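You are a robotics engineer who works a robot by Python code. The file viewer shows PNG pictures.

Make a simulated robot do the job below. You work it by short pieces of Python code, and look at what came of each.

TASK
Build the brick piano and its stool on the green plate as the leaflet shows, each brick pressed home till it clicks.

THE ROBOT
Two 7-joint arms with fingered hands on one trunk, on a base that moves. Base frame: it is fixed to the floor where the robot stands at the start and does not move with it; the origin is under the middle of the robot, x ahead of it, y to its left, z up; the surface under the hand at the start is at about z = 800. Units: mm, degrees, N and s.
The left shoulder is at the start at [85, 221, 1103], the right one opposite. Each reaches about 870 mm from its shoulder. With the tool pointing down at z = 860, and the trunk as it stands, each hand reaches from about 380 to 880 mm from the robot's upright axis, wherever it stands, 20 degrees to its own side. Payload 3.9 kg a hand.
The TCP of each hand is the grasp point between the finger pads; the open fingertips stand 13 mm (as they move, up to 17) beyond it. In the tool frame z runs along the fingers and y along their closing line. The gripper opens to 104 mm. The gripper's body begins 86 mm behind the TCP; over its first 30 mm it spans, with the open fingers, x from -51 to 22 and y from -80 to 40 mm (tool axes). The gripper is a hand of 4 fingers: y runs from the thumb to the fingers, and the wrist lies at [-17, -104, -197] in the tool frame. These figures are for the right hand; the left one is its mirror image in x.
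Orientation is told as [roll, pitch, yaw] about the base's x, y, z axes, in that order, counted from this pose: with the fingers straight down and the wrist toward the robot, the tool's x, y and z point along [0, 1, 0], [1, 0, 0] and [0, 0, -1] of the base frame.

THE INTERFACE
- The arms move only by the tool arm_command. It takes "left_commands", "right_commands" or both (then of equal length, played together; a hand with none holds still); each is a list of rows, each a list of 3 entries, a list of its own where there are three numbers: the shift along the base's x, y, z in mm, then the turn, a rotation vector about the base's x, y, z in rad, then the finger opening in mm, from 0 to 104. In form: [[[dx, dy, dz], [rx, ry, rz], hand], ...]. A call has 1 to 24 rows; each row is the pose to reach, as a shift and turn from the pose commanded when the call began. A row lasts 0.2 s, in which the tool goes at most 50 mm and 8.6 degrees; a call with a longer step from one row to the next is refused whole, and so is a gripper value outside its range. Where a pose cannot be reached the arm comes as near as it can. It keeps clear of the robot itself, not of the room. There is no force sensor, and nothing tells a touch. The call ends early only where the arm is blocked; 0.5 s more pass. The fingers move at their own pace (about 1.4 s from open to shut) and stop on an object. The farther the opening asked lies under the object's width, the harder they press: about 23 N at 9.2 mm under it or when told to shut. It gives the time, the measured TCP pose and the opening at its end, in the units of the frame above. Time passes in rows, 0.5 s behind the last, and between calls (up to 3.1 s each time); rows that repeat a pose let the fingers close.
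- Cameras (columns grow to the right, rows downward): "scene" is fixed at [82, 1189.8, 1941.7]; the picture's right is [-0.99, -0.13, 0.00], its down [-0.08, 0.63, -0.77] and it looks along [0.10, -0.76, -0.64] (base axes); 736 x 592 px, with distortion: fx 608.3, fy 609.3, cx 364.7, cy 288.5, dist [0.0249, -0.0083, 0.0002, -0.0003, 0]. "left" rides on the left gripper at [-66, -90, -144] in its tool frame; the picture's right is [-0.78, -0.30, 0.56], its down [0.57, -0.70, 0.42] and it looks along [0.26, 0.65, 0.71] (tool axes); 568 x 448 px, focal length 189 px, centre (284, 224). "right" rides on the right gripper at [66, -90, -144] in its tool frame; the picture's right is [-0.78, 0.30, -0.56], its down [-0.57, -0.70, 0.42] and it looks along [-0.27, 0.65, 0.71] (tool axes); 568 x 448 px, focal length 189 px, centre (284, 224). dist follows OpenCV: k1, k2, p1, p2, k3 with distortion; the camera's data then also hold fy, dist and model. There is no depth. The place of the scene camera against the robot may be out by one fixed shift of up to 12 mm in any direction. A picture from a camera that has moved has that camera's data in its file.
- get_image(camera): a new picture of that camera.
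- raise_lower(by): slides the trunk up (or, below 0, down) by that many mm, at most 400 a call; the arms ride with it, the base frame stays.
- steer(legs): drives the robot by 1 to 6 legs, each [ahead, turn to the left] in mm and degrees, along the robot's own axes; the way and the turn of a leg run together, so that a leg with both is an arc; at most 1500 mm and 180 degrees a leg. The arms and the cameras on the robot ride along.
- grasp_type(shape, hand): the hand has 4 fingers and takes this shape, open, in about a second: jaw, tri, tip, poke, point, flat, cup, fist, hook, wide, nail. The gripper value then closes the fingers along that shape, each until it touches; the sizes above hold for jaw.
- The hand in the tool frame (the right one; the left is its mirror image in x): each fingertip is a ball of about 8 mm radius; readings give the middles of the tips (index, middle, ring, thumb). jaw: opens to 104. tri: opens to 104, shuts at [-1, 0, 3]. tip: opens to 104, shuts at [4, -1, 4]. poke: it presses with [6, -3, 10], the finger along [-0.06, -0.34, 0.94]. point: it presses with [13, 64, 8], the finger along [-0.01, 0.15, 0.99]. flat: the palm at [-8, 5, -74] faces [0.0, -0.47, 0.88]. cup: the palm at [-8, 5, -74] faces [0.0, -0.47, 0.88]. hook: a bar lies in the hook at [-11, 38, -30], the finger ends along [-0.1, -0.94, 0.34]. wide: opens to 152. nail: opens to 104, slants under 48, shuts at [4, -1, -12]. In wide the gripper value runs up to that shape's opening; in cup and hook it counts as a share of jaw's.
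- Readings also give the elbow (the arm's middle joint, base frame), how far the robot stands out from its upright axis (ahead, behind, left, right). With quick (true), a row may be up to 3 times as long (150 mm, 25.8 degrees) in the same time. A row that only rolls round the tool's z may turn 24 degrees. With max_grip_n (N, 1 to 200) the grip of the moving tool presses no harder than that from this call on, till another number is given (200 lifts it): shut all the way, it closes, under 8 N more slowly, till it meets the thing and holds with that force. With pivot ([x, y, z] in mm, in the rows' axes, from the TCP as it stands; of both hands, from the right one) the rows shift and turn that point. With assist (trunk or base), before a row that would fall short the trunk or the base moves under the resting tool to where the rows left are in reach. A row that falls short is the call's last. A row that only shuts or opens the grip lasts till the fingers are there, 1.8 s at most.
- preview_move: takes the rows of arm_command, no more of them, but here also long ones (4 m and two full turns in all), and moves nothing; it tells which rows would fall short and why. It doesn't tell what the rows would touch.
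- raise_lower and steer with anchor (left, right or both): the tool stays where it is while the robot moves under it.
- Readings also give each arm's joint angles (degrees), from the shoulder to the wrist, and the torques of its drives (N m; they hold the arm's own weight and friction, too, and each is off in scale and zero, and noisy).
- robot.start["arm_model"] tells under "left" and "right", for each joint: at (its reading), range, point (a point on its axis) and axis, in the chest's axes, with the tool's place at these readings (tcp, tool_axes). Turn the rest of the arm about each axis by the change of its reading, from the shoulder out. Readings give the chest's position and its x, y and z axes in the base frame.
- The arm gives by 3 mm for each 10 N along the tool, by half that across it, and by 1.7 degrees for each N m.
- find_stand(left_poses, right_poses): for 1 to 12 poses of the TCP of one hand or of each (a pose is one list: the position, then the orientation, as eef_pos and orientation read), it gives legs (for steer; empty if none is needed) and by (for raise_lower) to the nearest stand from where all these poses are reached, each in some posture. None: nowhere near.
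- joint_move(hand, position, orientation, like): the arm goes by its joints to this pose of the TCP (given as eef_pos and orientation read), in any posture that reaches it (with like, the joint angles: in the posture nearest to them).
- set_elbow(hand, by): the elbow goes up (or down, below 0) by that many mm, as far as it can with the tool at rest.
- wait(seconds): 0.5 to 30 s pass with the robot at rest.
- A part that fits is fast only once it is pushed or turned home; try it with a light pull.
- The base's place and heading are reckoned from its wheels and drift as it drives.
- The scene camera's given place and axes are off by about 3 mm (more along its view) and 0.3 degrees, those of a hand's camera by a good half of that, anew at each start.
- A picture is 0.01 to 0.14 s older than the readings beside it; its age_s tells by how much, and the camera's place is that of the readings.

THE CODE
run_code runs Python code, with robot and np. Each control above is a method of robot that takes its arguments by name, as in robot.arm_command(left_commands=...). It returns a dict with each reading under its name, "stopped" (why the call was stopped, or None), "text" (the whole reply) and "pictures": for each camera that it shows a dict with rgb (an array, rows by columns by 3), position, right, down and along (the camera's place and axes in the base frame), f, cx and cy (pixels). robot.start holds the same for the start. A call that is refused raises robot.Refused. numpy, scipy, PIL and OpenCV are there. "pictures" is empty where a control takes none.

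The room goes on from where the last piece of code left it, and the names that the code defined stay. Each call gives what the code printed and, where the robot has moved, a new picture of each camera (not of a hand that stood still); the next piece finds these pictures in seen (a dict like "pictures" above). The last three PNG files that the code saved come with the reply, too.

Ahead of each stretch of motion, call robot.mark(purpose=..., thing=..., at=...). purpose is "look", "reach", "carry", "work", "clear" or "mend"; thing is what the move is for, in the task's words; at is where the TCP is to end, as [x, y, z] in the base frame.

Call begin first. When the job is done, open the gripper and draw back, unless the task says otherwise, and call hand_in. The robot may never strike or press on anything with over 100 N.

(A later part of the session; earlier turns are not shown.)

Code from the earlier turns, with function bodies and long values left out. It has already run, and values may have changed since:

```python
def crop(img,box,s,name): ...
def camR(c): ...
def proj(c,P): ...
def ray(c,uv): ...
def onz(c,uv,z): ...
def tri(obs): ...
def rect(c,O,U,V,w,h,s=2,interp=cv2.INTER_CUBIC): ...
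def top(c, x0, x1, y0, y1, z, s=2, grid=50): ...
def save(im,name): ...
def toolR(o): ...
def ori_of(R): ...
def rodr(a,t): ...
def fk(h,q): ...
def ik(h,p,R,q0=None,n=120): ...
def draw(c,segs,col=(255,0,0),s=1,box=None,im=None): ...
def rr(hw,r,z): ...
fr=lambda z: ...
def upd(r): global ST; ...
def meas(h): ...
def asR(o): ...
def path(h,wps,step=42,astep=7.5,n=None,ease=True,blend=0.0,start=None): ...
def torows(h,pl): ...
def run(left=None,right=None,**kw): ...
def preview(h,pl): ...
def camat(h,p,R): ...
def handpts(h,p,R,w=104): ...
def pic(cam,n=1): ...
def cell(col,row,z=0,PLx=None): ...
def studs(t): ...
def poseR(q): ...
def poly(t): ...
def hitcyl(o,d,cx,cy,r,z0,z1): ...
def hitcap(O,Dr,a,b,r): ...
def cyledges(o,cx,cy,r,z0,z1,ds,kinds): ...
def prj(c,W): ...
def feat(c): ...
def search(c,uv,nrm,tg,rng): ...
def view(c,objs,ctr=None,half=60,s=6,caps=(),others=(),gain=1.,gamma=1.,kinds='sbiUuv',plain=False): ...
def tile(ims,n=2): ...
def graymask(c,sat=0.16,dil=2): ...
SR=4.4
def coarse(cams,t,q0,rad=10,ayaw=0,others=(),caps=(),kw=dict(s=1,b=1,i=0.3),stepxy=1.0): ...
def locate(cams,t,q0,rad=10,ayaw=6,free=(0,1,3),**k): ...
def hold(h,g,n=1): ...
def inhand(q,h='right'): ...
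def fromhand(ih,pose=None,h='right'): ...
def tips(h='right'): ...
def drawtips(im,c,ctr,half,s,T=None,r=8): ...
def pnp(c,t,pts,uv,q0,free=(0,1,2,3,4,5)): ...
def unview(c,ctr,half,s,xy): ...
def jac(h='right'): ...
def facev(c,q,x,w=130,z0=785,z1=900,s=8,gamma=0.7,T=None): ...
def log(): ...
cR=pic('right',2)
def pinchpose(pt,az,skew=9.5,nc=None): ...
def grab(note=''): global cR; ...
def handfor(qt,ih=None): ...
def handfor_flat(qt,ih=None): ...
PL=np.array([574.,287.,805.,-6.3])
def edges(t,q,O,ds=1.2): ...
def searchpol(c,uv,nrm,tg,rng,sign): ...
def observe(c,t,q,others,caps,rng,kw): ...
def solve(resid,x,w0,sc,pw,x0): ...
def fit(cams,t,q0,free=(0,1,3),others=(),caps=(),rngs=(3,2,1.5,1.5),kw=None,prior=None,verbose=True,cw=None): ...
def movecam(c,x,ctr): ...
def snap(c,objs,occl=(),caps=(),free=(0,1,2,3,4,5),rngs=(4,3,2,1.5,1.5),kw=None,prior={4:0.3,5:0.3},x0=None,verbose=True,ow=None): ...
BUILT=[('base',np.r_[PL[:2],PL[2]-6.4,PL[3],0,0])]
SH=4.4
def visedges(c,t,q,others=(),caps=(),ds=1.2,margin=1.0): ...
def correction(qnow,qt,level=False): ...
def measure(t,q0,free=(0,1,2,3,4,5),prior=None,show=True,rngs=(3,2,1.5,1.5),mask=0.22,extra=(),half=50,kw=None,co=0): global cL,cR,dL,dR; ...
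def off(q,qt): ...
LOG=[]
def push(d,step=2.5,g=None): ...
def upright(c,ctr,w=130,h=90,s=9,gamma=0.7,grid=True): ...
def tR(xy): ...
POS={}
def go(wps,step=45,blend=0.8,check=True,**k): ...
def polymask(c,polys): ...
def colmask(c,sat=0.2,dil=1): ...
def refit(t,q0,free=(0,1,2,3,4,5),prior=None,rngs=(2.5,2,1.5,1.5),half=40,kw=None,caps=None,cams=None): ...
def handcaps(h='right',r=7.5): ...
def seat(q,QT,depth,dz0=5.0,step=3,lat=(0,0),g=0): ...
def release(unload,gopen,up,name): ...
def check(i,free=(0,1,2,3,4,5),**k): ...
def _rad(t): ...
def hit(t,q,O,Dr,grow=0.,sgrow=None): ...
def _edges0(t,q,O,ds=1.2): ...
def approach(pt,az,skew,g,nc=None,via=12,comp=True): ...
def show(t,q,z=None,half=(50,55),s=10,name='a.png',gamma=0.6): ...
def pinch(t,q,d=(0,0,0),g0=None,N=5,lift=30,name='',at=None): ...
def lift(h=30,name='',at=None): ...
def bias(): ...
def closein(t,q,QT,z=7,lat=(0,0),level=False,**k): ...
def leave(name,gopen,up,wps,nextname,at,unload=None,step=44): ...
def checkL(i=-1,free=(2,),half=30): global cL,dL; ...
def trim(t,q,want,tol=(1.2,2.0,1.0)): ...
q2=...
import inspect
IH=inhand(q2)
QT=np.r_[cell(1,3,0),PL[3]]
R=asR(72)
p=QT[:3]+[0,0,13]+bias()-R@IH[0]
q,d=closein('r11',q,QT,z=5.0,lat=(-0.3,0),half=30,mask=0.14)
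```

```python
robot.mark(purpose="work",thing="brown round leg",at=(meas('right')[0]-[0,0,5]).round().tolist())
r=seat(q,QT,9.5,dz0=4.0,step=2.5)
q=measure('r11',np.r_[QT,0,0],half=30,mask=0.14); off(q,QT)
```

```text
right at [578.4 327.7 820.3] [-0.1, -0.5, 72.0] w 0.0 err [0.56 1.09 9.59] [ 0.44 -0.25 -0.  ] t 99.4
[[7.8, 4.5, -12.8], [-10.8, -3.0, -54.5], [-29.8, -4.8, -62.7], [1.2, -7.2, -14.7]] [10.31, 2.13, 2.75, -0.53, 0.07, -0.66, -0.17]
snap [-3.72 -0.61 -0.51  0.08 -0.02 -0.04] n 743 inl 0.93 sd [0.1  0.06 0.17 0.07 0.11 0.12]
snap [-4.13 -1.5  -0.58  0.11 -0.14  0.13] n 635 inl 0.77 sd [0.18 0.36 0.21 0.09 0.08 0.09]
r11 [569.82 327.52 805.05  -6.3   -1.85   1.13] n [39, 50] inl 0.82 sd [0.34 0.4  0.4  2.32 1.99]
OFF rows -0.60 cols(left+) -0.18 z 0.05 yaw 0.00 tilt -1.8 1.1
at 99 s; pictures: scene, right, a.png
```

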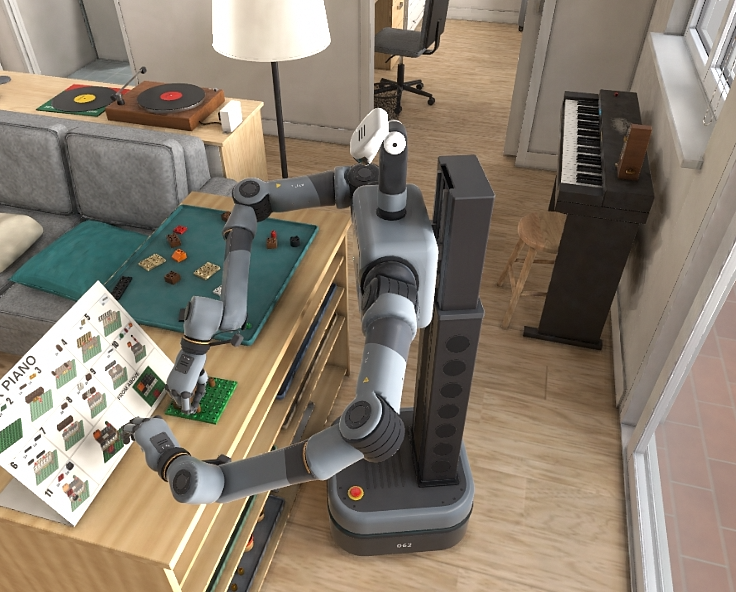

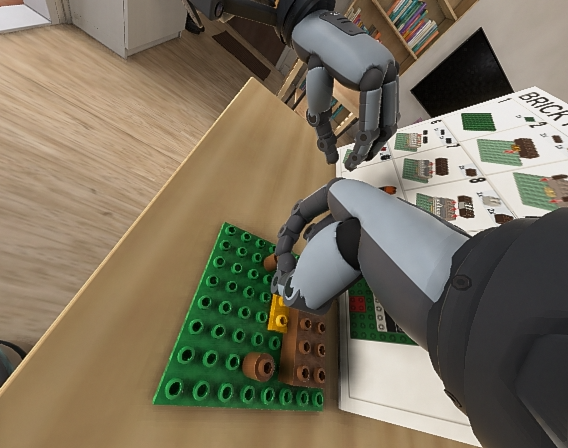

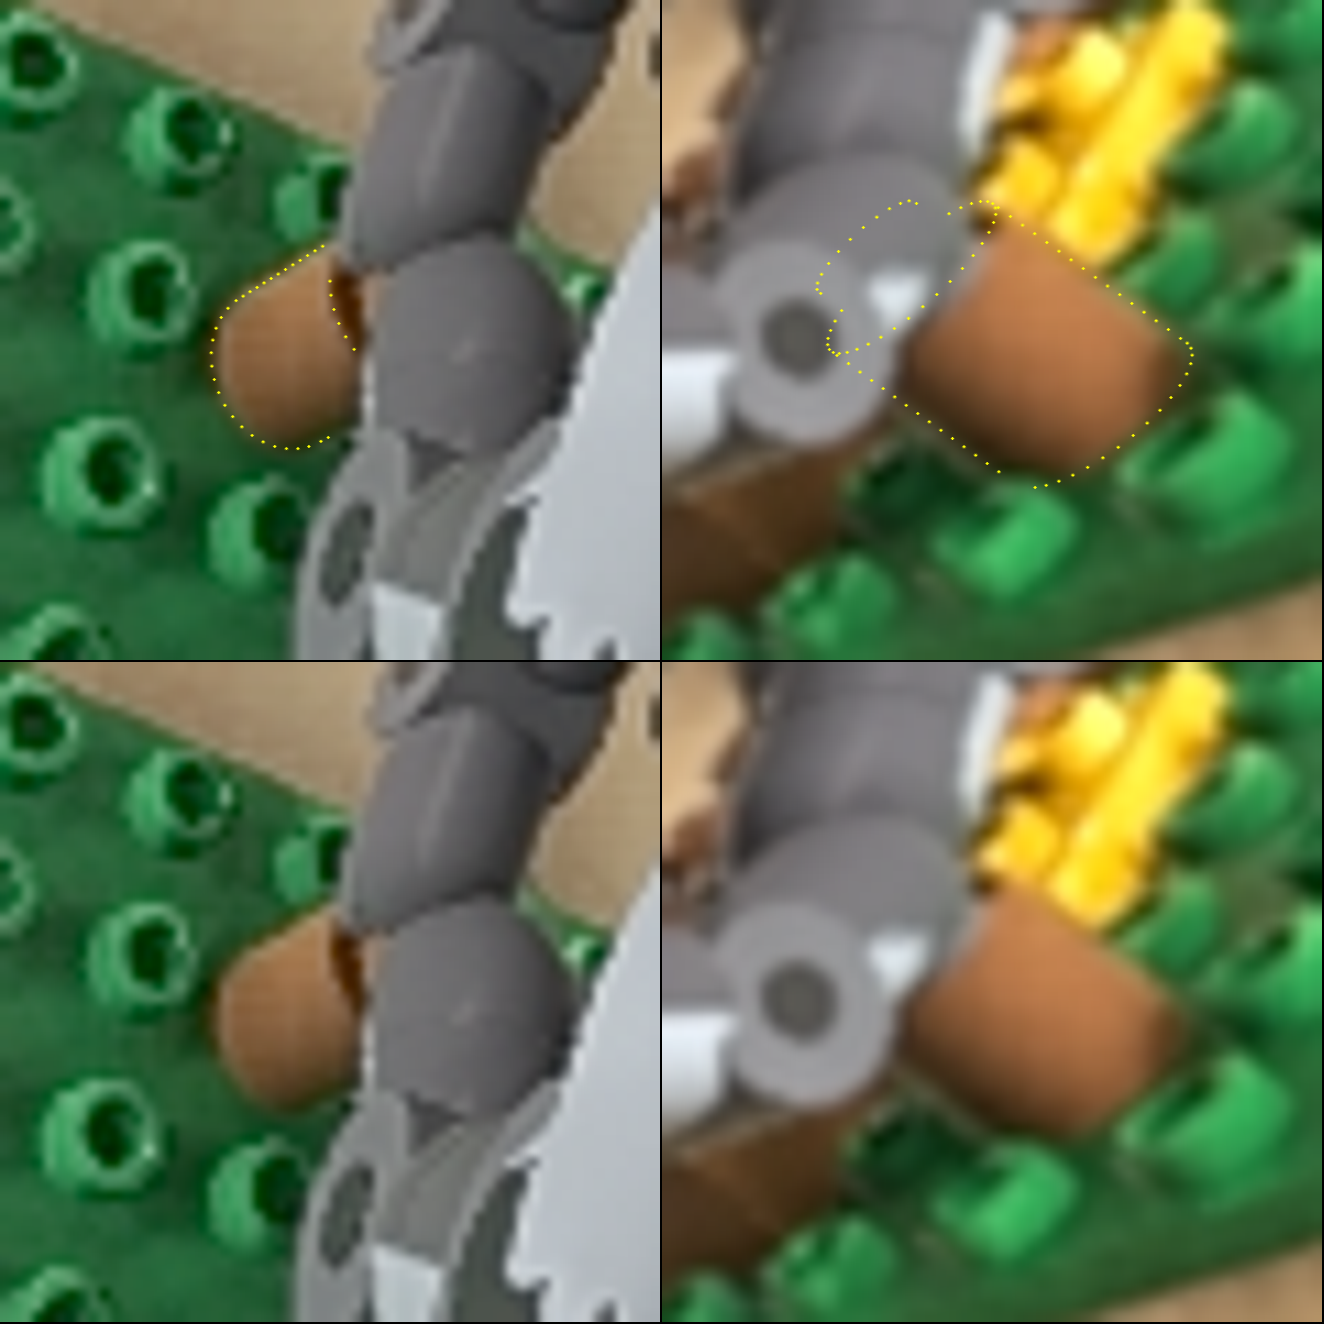

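```python
BUILT.append(('r11',np.r_[QT,0,0]))
def canreach(p,yaw,via=None):
    wps=(via or [])+[(p,yaw,20)]
    pl=path('right',wps,step=60,astep=12); pp=pl if len(pl)<=24 else [pl[int(round(i))] for i in np.linspace(0,len(pl)-1,24)]
    return robot.preview_move(right_commands=torows('right',pp))['text']
via=[((578,327,870),72,20),((610,120,875),50,20)]
for nm,ys in (('tanA',(-35,-45,145)),('tanB',(-44,-50,136))):
    for y in ys:
        print(nm,y,canreach(np.r_[POS[nm][:2],811],y,via)[:400])
print({k:v for k,v in robot.start['arm_model']['right'].items()} if isinstance(robot.start['arm_model']['right'],dict) else robot.start['arm_model']['right'])
```

```text
tanA -35 every row is in reach
right fingertips at the last pose, as now bent (base frame): [[724.0, -171.0, 825.0], [708.0, -183.0, 867.0], [695.0, -197.0, 875.0], [711.0, -170.0, 827.0]]
tanA -45 every row is in reach
right fingertips at the last pose, as now bent (base frame): [[725.0, -173.0, 825.0], [707.0, -181.0, 867.0], [692.0, -193.0, 875.0], [712.0, -170.0, 827.0]]
tanA 145 every row is in reach
right fingertips at the last pose, as now bent (base frame): [[709.0, -180.0, 825.0], [725.0, -168.0, 867.0], [738.0, -154.0, 875.0], [722.0, -180.0, 827.0]]
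tanB -44 every row is in reach
right fingertips at the last pose, as now bent (base frame): [[902.0, -193.0, 825.0], [884.0, -202.0, 867.0], [869.0, -214.0, 875.0], [889.0, -191.0, 827.0]]
tanB -50 every row is in reach
right fingertips at the last pose, as now bent (base frame): [[902.0, -194.0, 825.0], [883.0, -201.0, 867.0], [867.0, -211.0, 875.0], [890.0, -190.0, 827.0]]
tanB 136 right hand would fall short: row 11, 12, 13 (row 11: the arm is stretched; short by 40.0 mm and 8.0 degrees; no clear posture reaches the last pose from here; it does with the base 200.0 mm ahead and 0.0 to the left; with assist the robot looks for a place from which the rows are in reach)
right fingertips at the last pose, as now bent (base frame): [[885.0, -199.0, 825.0], [903.0, -190.0, 867.0],
{'at': [47.51, 77.45, -8.01, 120.78, 77.04, -99.09, 44.87], 'range': [[-66.0, 170.0], [-23.0, 147.0], [-147.0, 147.0], [2.0, 144.0], [-164.0, 164.0], [-115.0, 115.0], [-172.0, 172.0]], 'point': [[69.8, -153.5, 0.1], [85.0, -221.1, 6.5], [116.7, -301.6, 1.0], [213.3, -481.9, 6.0], [284.8, -425.7, 73.2], [427.1, -307.9, 226.1], [460.2, -307.9, 182.2]], 'axis': [[-0.0001, -0.9553, 0.2955], [-0.6754, -0.2179, -0.7045], [0.3658, -0.9285, -0.0634], [-0.54, -0.2673, 0.7981], [0.464, 0.6966, 0.5472], [0.5632, -0.7088, 0.4247], [0.6018, -0.0003, -0.7986]], 'slides': [False, False, False, False, False, False, False], 'tcp': [531.5, -291.2, 29.6], 'tool_axes': [[0.0003, 1.0, -0.0001], [1.0, -0.0003, 0.0], [0.0, -0.0001, -1.0]]}
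at 99 s; pictures: scene
```

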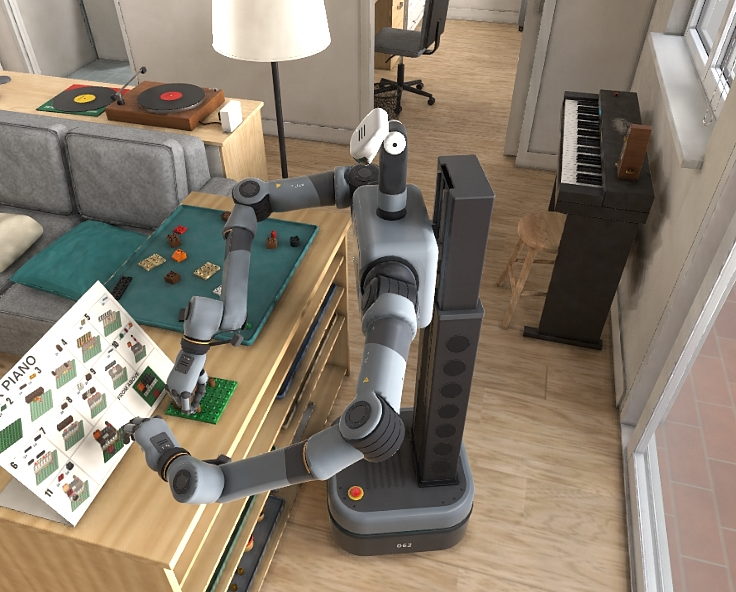

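```python
q=POS['tanA'].copy()
NCW=np.array([4.5,-1.0,-4.6])
pt=q[:3]+[0,0,6.4+1.6]
p,R=pinchpose(pt,q[3]-90,10,NCW); print(p)
r=leave("brown round leg",12,14,[((585,300,868),68,20),((610,120,872),35,30),(p+[-8,25,45],-30,37),(p+[0,0,16],R,37)],"tan 3x4 plate",p)
grab(); q=locate([cR],'p43',q,8,6,caps=handcaps()); print(inhand(q)[0]); show('p43',q,half=(65,60),s=9)
```

```text
[ 715.27 -179.43  810.4 ]
right at [577.  325.8 836. ] [0.1, 0.1, 71.8] w 13.6 err [-0.84 -0.81  0.7 ] [-0.06  0.13 -0.2 ] t 101.5
right at [ 715.5 -178.6  824.8] [0.0, 0.0, -34.9] w 36.8 err [ 0.23  0.83 -1.6 ] [0.   0.   0.28] t 105.1
[[10.1, 25.0, -11.7], [-11.4, -3.7, -46.0], [-29.7, -7.3, -53.9], [0.3, -26.7, -13.2]] [69.9, 81.7, -92.3, 123.1, 43.8, -76.8, 117.6]
p43 [ 719.86 -177.1   807.     64.84    0.      0.  ] n [210] inl 0.97 sd [0.15 0.15 0.41]
[ 3.72  2.72 17.8 ]
at 105 s; pictures: scene, right, a.png
```

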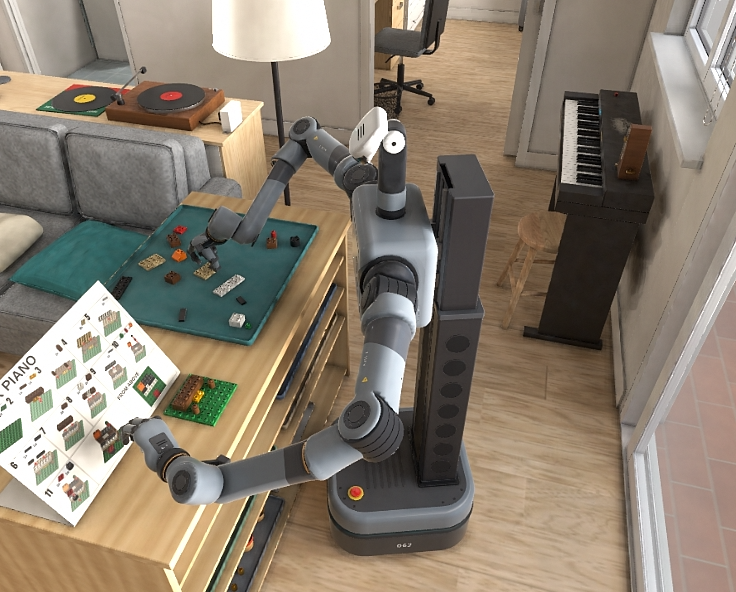

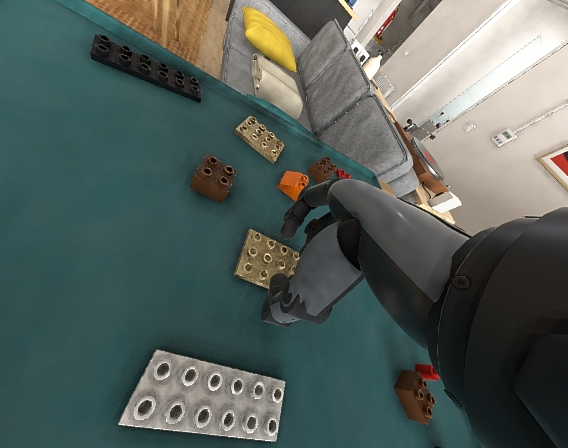

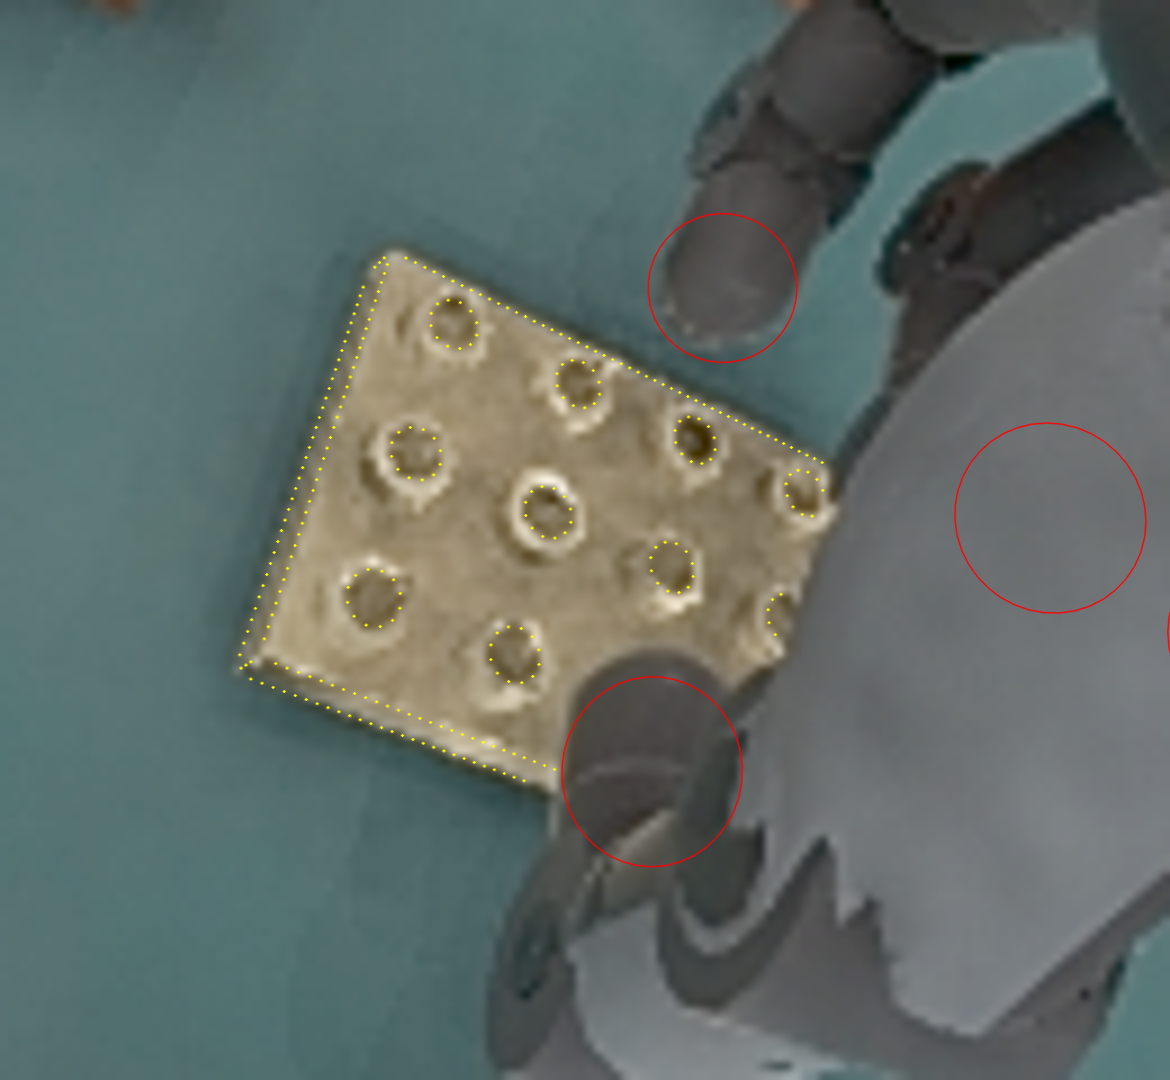

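```python
qf=fit([cR],'p43',q,free=(0,1,2,3),caps=handcaps(),rngs=(2,1.5,1.5)); print(inhand(qf)[0])
NCW=np.array([5.2,-1.3,-4.6])
r=approach(q[:3]+[0,0,6.4+1.6],q[3]-90,11,37,NCW,via=7)
grab(); q=locate([cR],'p43',q,3,2,caps=handcaps()); print(inhand(q)[0])
qf=fit([cR],'p43',q,free=(0,1,2,3),caps=handcaps(),rngs=(2,1.5,1.5)); print(inhand(qf)[0]); show('p43',q,half=(65,60),s=9)
```

```text
p43 [ 719.81 -177.02  807.15   64.85    0.      0.  ] n [209] inl 0.96 sd [0.31 0.57 0.92 0.42]
[ 3.77  2.63 17.65]
right at [ 719.1 -182.4  811. ] [0.0, 0.0, -36.0] w 37.1 err [1.38 0.08 0.6 ] [0.   0.   0.16] t 106.1
[[10.1, 25.0, -11.7], [-11.4, -3.7, -46.0], [-29.7, -7.3, -53.9], [0.0, -25.9, -14.2]] [11.92, 5.18, 7.93, -0.01, -0.83, -0.19, -0.01]
p43 [ 719.49 -176.81  807.     64.69    0.      0.  ] n [203] inl 0.93 sd [0.17 0.16 0.46]
[ 4.75 -2.97  4.  ]
p43 [ 719.5  -176.83  806.96   64.68    0.      0.  ] n [203] inl 0.93 sd [0.31 0.57 0.91 0.47]
[ 4.74 -2.95  4.04]
at 106 s; pictures: scene, right, a.png
```

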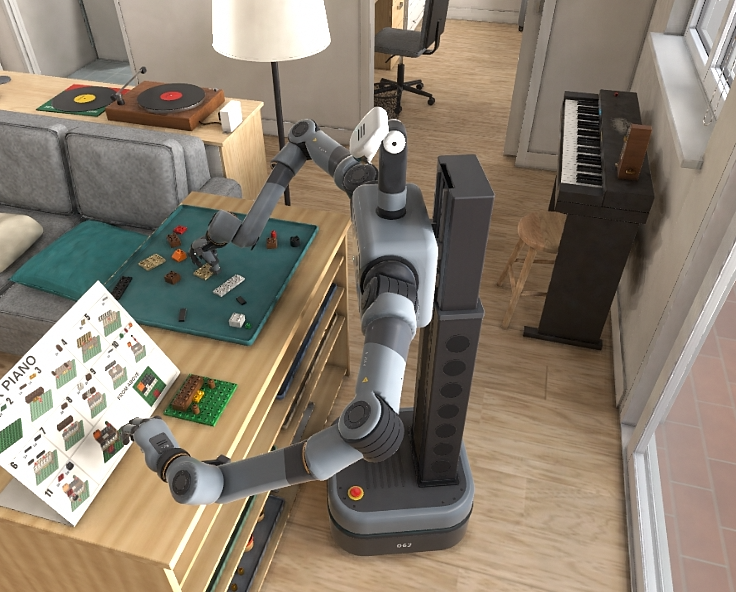

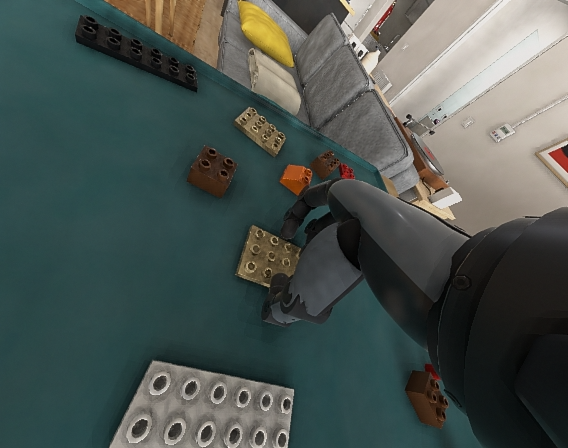

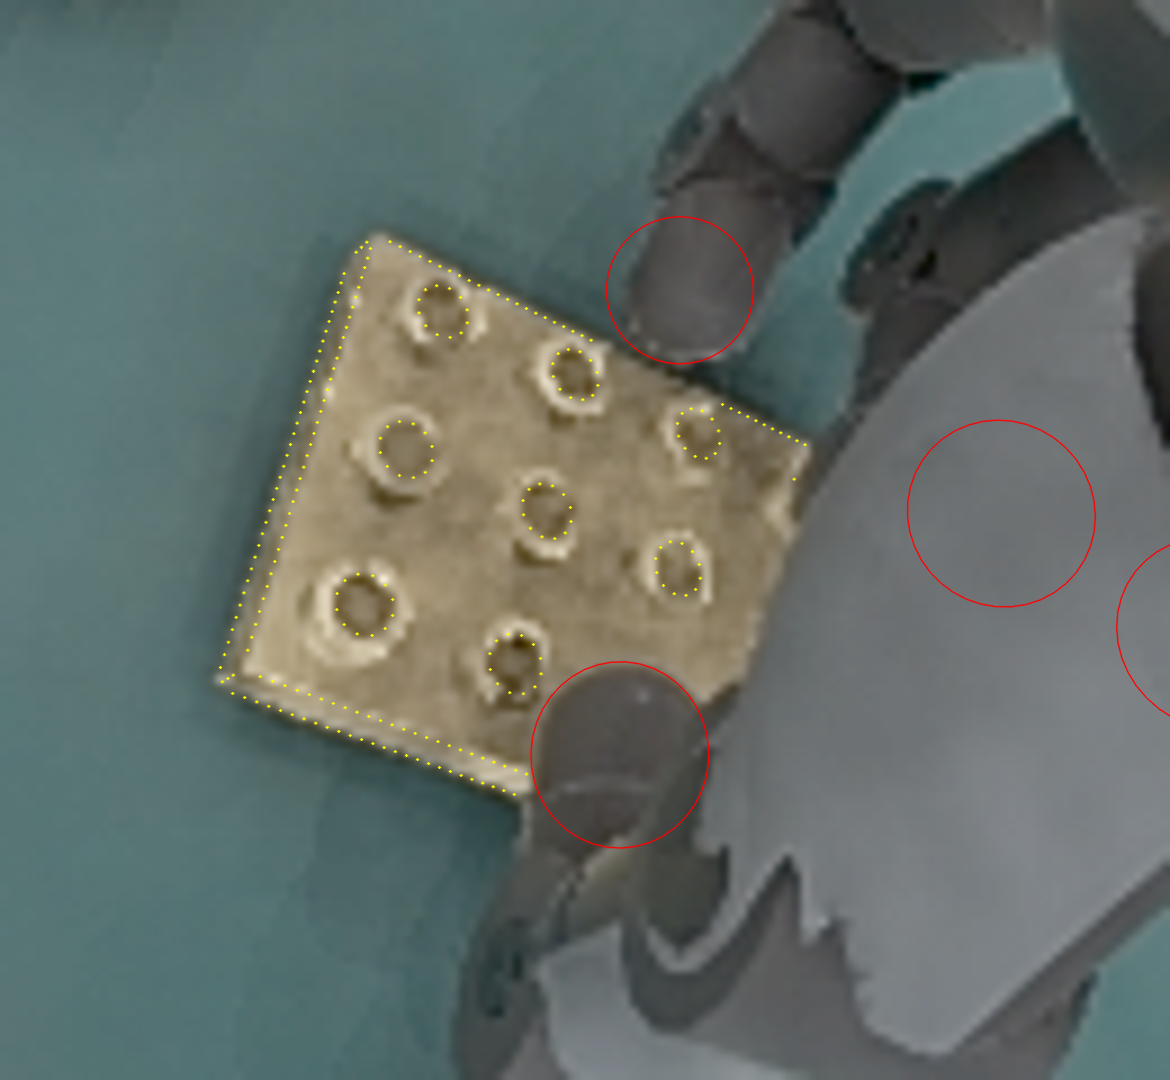

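```python
R=meas('right')[1]; d=R@np.array([-0.3,-1.9,0]); print(d)
r=pinch('p43',q,d,N=5)
grab(); q=fit([cR],'p43',q,free=(0,1,2,3,4,5),caps=handcaps(),rngs=(3,2,1.5,1.5),prior={2:1.0}); print(inhand(q)[0]); show('p43',q,half=(65,60),s=9)
```

```text
[-1.71  0.87  0.  ]
right at [ 716.5 -182.   811.3] [0.1, 0.0, -36.0] w 31.0 err [ 0.49 -0.39  0.9 ] [ 0.08 -0.06  0.16] t 107.4
[[9.2, 21.8, -12.6], [-11.4, -2.7, -50.5], [-30.4, -7.6, -58.2], [0.2, -23.1, -13.7]] [12.11, 4.32, 7.79, -0.29, -0.67, -0.28, -0.09]
p43 [ 718.78 -176.27  806.77   63.69   -0.19    0.07] n [202] inl 0.94 sd [0.32 0.48 0.57 0.54 0.93 1.08]
[ 5.97 -1.53  4.54]
at 107 s; pictures: scene, right, a.png
```

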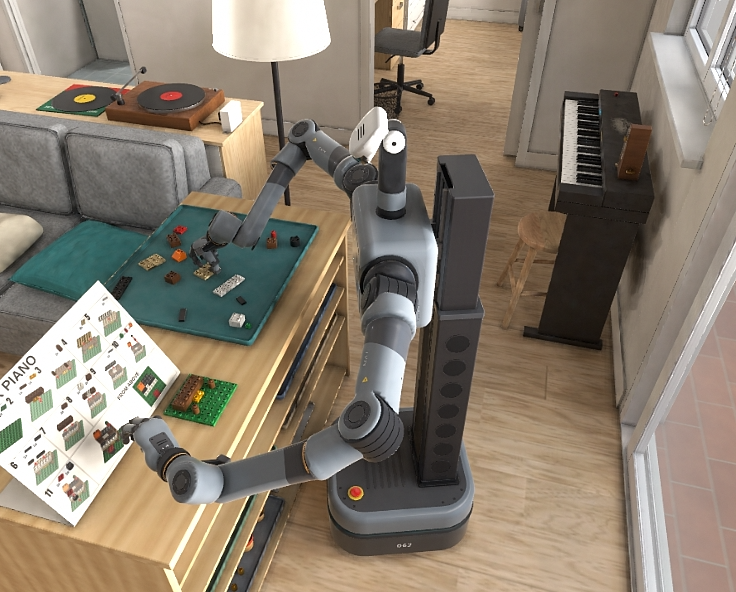

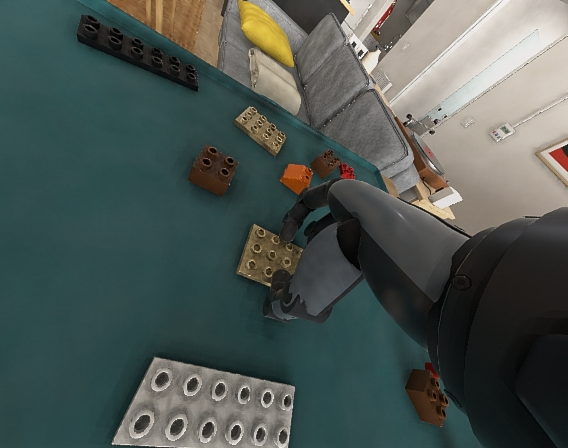

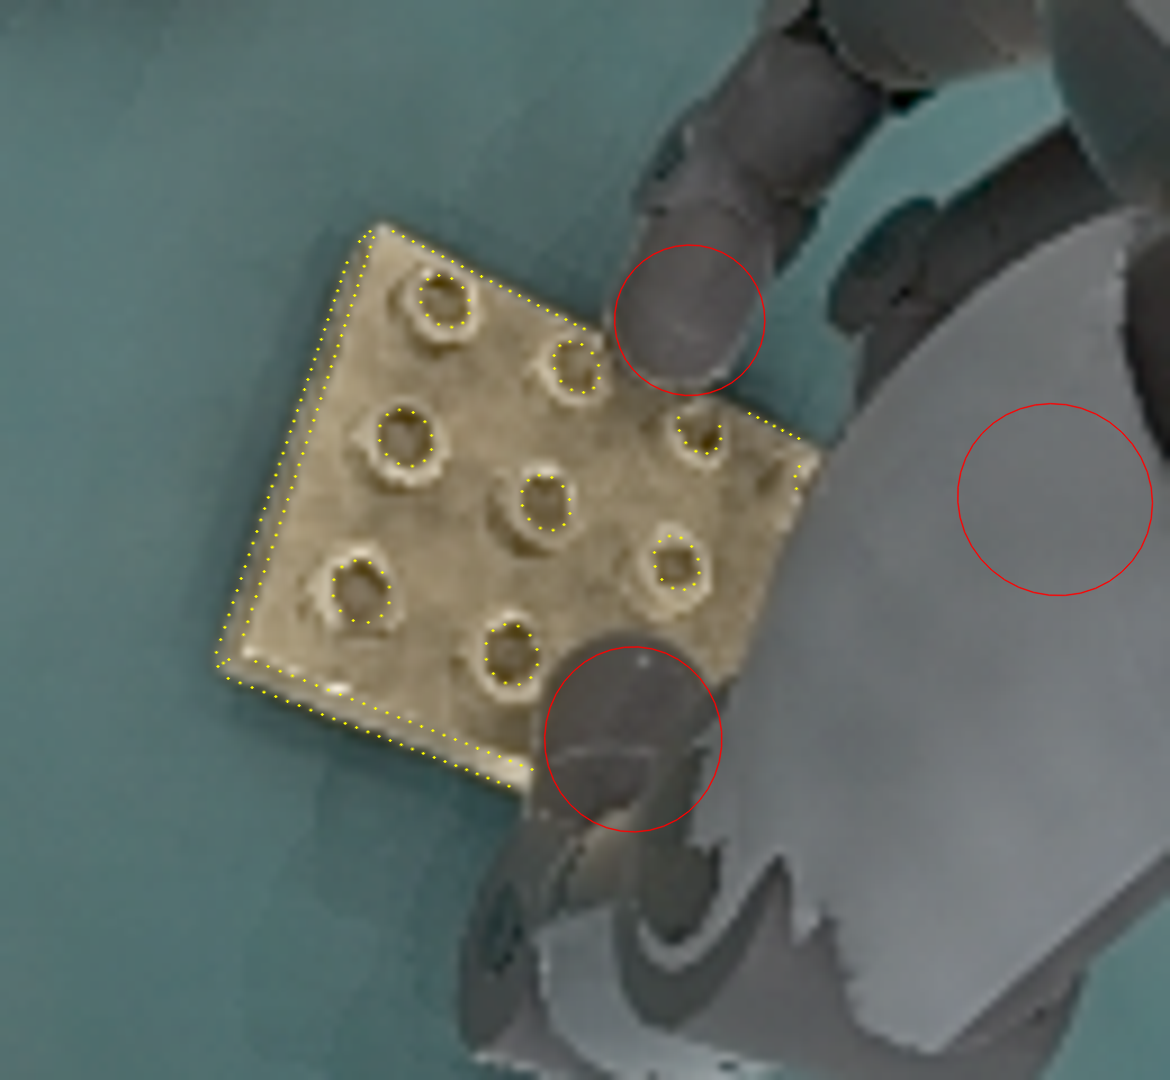

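```python
IH=inhand(q); QT=np.r_[cell(5,4.5,19.2),PL[3]]
r=lift(27,"tan 3x4 plate",QT[:3]+[0,0,4])
grab(); q=fit([cR],'p43',fromhand(IH),free=(0,1,2,3,4,5),caps=handcaps(),rngs=(3,2,1.5,1.5),prior={2:1.0}); print(inhand(q)[0]); show('p43',q,half=(65,60),s=9)
```

```text
right at [ 716.8 -181.5  839.8] [0.0, 0.0, -36.0] w 4.3 err [0.79 0.11 2.4 ] [0.   0.   0.16] t 108.9
[[8.4, 6.5, -11.9], [-11.3, -3.0, -45.8], [-29.9, -6.6, -53.0], [0.5, -13.8, -13.6]]
p43 [ 718.09 -175.37  835.27   59.7    -2.94    1.99] n [91] inl 0.59 sd [0.98 0.92 0.66 1.63 3.88 3.02]
[ 5.72 -2.56  4.53]
at 109 s; pictures: scene, right, a.png
```

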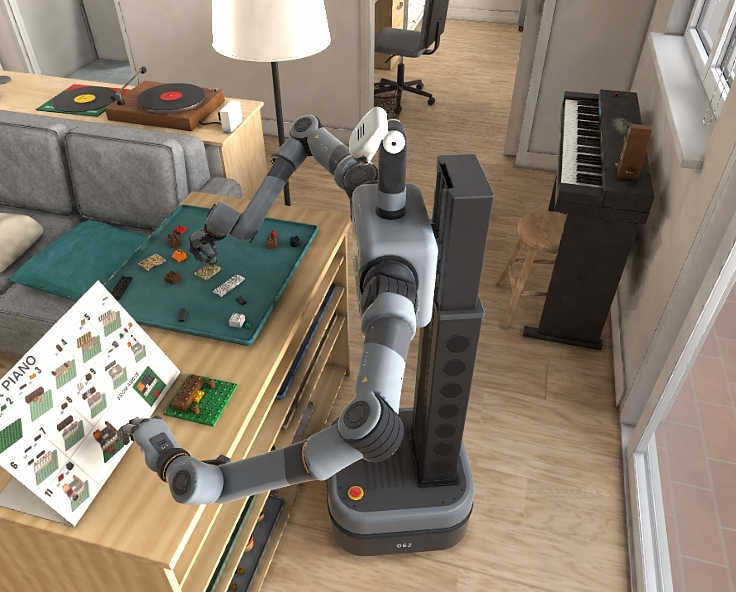

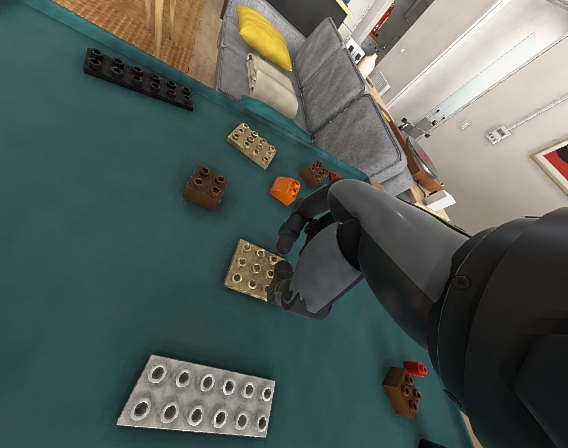

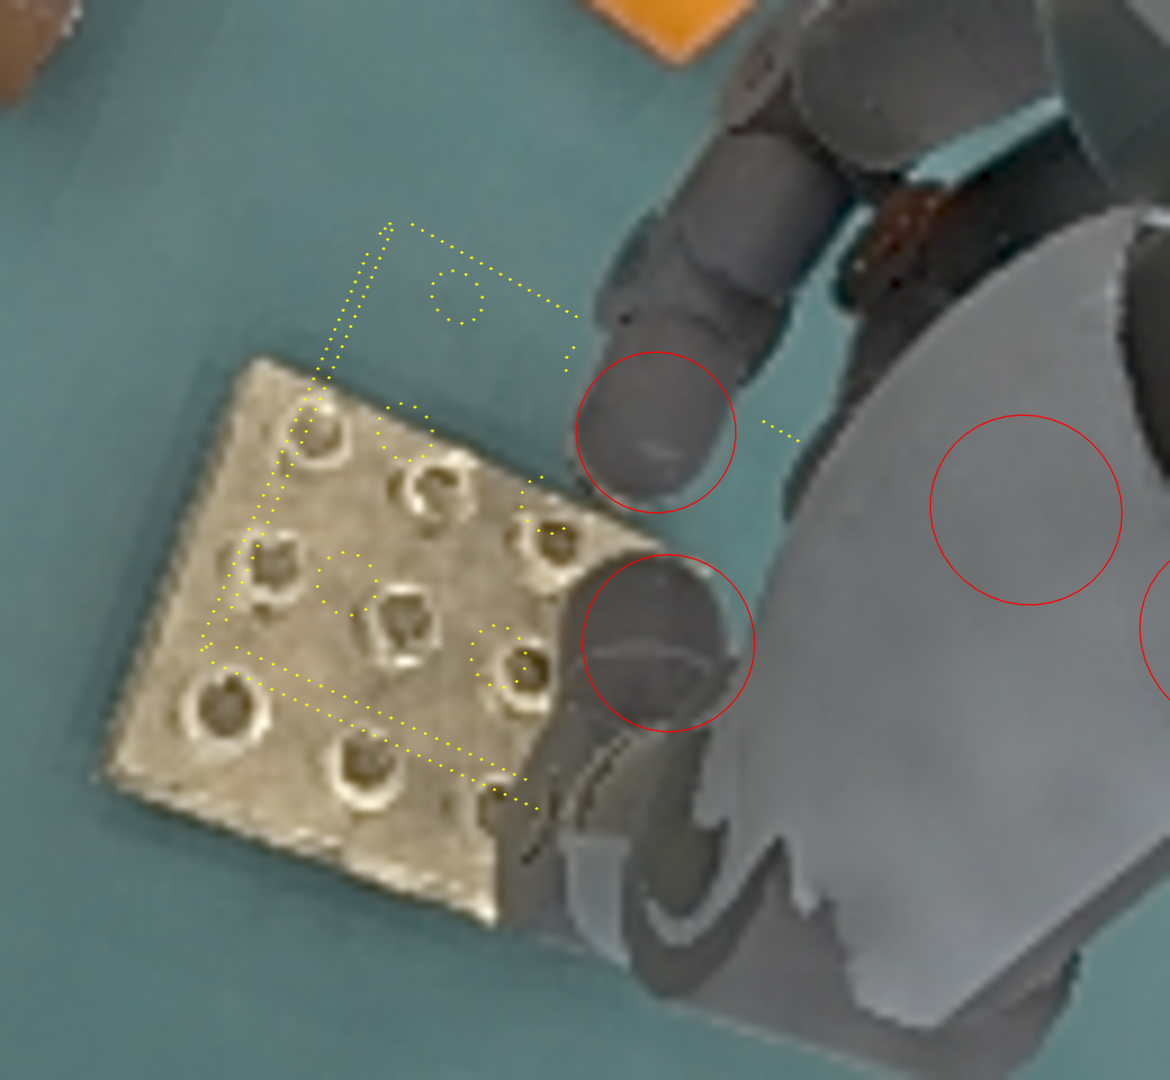

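```python
q=locate([cR],'p43',np.array([718.8,-176.3,807,63.7,0,0]),6,6,caps=handcaps())
for L in LOG: print(L['time'],L['right_shape'],L['right_width'],L['right_fingertips'],L['right_eef_pos'])
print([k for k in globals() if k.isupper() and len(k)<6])
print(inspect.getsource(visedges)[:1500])
import glob,os
print(sorted(glob.glob('*'))[:80])
```

```text
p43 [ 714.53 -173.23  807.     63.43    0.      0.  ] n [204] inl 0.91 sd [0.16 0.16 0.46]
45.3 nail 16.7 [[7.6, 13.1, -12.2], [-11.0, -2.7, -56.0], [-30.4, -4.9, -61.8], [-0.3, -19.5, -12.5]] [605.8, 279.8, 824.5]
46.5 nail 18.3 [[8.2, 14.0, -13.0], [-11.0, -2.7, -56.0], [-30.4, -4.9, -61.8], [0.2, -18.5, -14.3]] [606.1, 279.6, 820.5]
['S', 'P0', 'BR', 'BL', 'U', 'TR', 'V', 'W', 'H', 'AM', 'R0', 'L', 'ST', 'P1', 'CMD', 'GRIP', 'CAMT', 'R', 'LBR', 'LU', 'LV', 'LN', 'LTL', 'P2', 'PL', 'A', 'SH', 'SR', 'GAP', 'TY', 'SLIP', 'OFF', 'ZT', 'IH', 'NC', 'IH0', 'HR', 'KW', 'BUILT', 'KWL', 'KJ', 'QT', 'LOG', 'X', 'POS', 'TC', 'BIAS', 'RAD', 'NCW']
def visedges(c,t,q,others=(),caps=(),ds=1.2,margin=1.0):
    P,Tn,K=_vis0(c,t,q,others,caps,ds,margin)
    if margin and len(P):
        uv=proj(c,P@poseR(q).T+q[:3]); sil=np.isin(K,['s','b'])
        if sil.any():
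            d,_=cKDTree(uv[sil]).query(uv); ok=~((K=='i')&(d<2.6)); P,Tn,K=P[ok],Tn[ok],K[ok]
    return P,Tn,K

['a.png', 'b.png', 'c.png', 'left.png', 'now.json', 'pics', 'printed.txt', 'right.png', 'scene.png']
at 109 s; pictures: none, as the robot has not moved
```

```python
print(SH,SR)
NCW=np.array([5.3,-1.0,-1.2])   # tool-frame place of the top face's centre
pt=q[:3]+[0,0,6.4]
p,R=pinchpose(pt,q[3]-90,10.5,NCW)
robot.mark(purpose="mend",thing="tan 3x4 plate",at=p.round().tolist())
r=run(right=path('right',[(p+[0,0,14],R,44),(p+[0,0,7],R,44),(p,R,44)],step=7,blend=0.3),max_grip_n=5); print(r['right_fingertips'])
grab(); q=locate([cR],'p43',q,3,2,caps=handcaps()); print(inhand(q)[0])
qf=fit([cR],'p43',q,free=(0,1,2,3),caps=handcaps(),rngs=(2,1.5,1.5)); print(inhand(qf)[0]); show('p43',q,half=(65,60),s=9)
```

```text
4.4 4.4
right at [ 712.  -179.4  812.5] [0.0, 0.0, -36.9] w 43.8 err [-0.13 -1.34  0.3 ] [0.   0.   0.17] t 110.3
[[10.3, 28.8, -12.0], [-11.3, -3.0, -45.8], [-29.9, -6.6, -53.0], [0.0, -31.6, -12.9]]
p43 [ 714.86 -173.07  807.     63.22    0.      0.  ] n [210] inl 0.95 sd [0.15 0.15 0.43]
[ 6.78 -1.51  5.5 ]
p43 [ 715.09 -173.55  806.23   63.23    0.      0.  ] n [210] inl 0.95 sd [0.29 0.57 0.88 0.43]
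[ 6.53 -1.04  6.27]
at 110 s; pictures: scene, right, a.png
```

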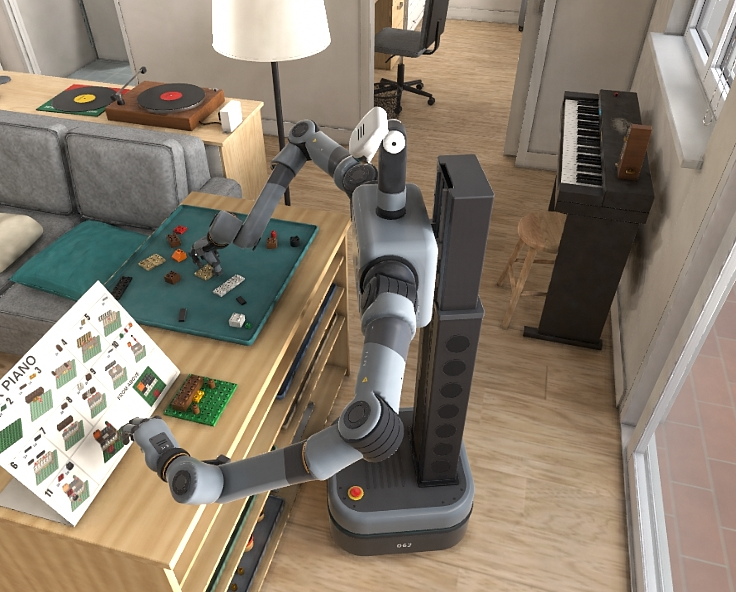

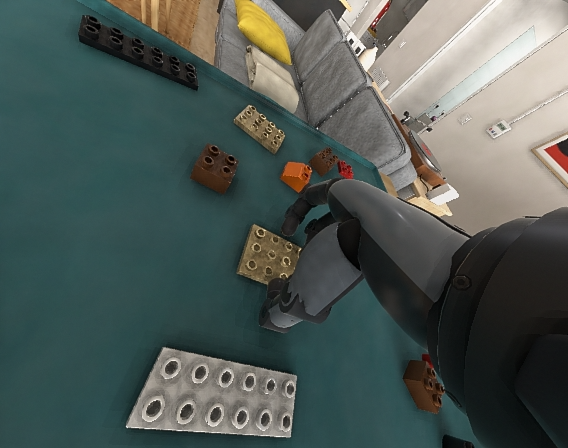

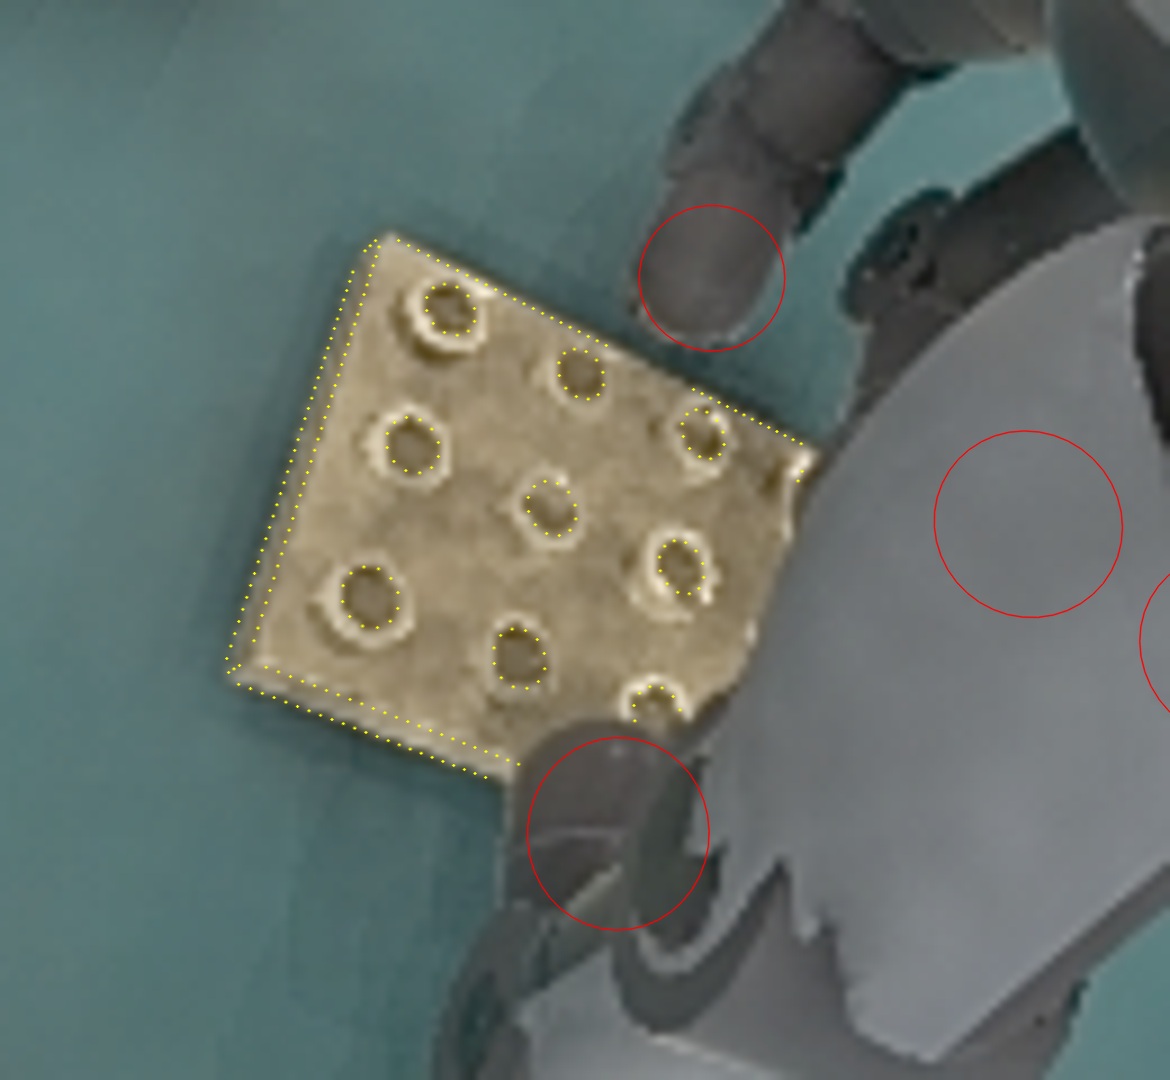

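```python
R=meas('right')[1]; d=R@np.array([1.0,0,1.2]); print(d)
r=pinch('p43',q,d,N=5)
grab(); q=fit([cR],'p43',q,free=(0,1,2,3,4,5),caps=handcaps(),rngs=(3,2,1.5,1.5),prior={2:1.0}); print(inhand(q)[0]); show('p43',q,half=(65,60),s=9)
```

```text
[ 0.6  0.8 -1.2]
right at [ 713.2 -176.8  813. ] [0.0, 0.0, -36.9] w 30.6 err [0.47 0.46 2.  ] [0.   0.   0.17] t 111.8
[[9.2, 22.5, -11.3], [-11.5, -2.9, -51.1], [-29.7, -7.4, -58.8], [0.0, -25.5, -13.4]] [12.83, 5.54, 8.24, 0.09, -1.09, -0.4, 0.0]
p43 [ 714.41 -171.51  806.71   63.76    0.38    0.49] n [197] inl 0.93 sd [0.32 0.49 0.58 0.54 0.99 1.05]
[ 4.96 -2.2   6.29]
at 112 s; pictures: scene, right, a.png
```

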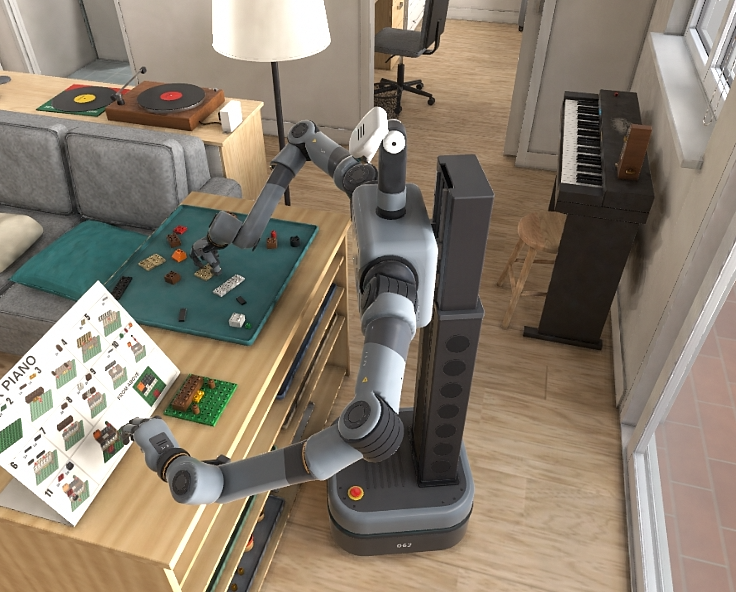

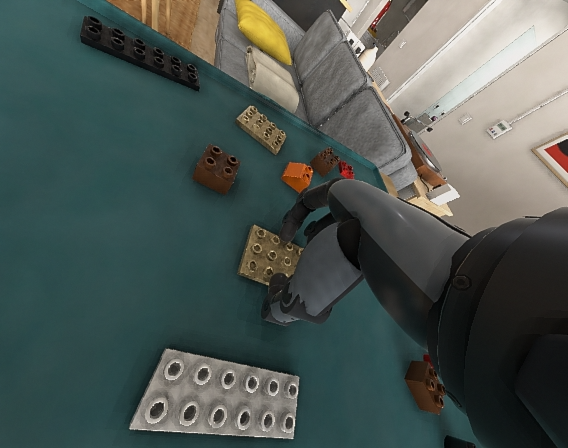

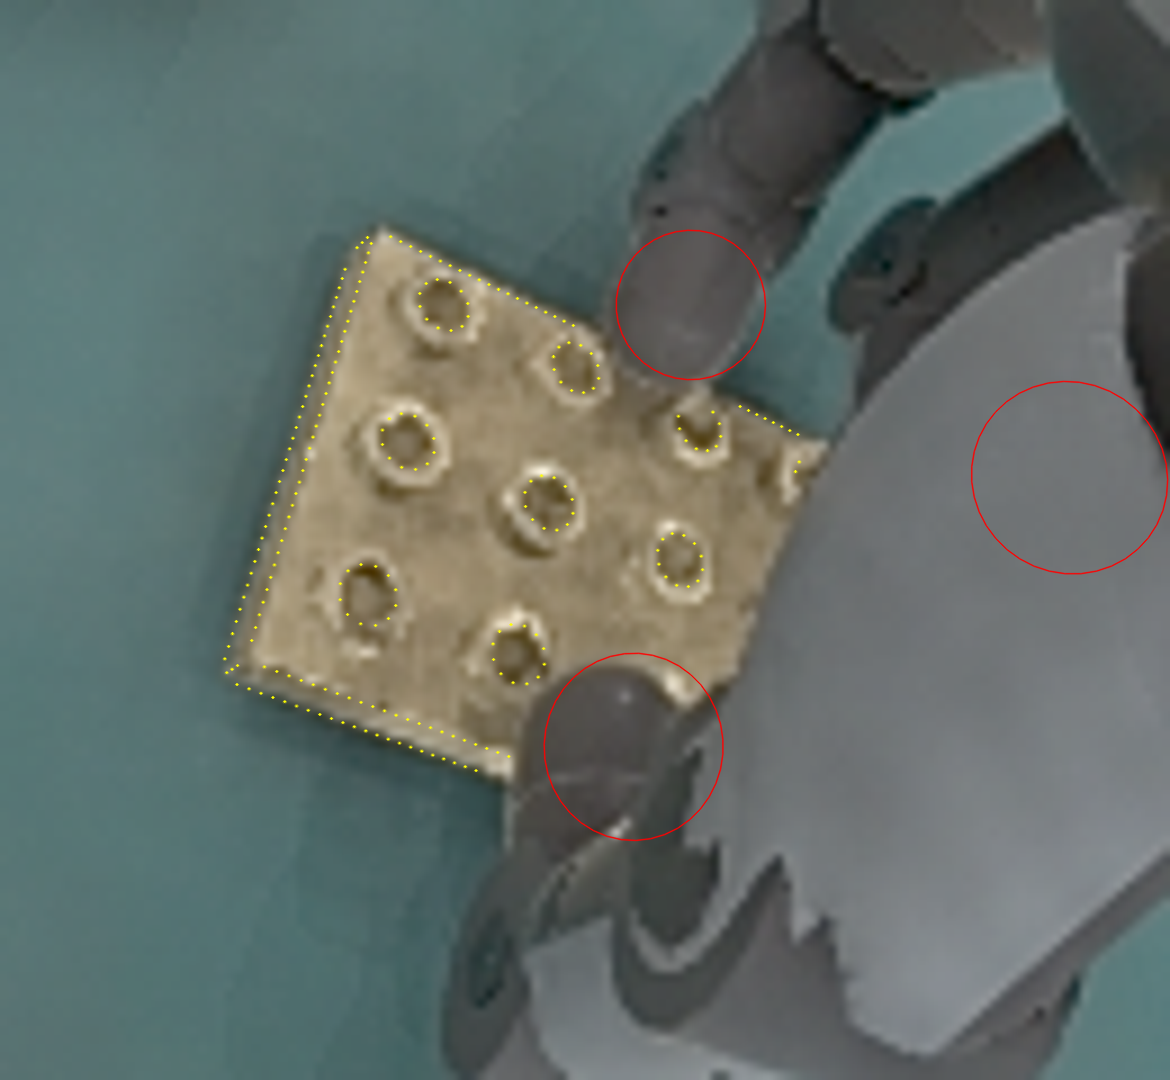

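```python
IH=inhand(q)
r=lift(24,"tan 3x4 plate",QT[:3]+[0,0,4])
grab(); q=fit([cR],'p43',fromhand(IH),free=(0,1,2,3,4,5),caps=handcaps(),rngs=(3,2,1.5,1.5),prior={2:1.0}); print(inhand(q)[0]); show('p43',q,half=(65,60),s=9)
```

```text
right at [ 712.  -176.8  835.2] [0.0, 0.0, -36.9] w 30.6 err [-0.73  0.46  0.2 ] [0.   0.   0.17] t 113.7
[[9.2, 22.5, -11.3], [-10.7, -3.2, -55.5], [-29.8, -5.8, -62.0], [0.0, -25.5, -13.4]]
p43 [ 713.14 -172.82  828.73   64.14   -0.15    0.28] n [197] inl 0.90 sd [0.32 0.48 0.57 0.55 0.99 1.04]
[ 3.87 -1.48  6.47]
at 114 s; pictures: scene, right, a.png
```

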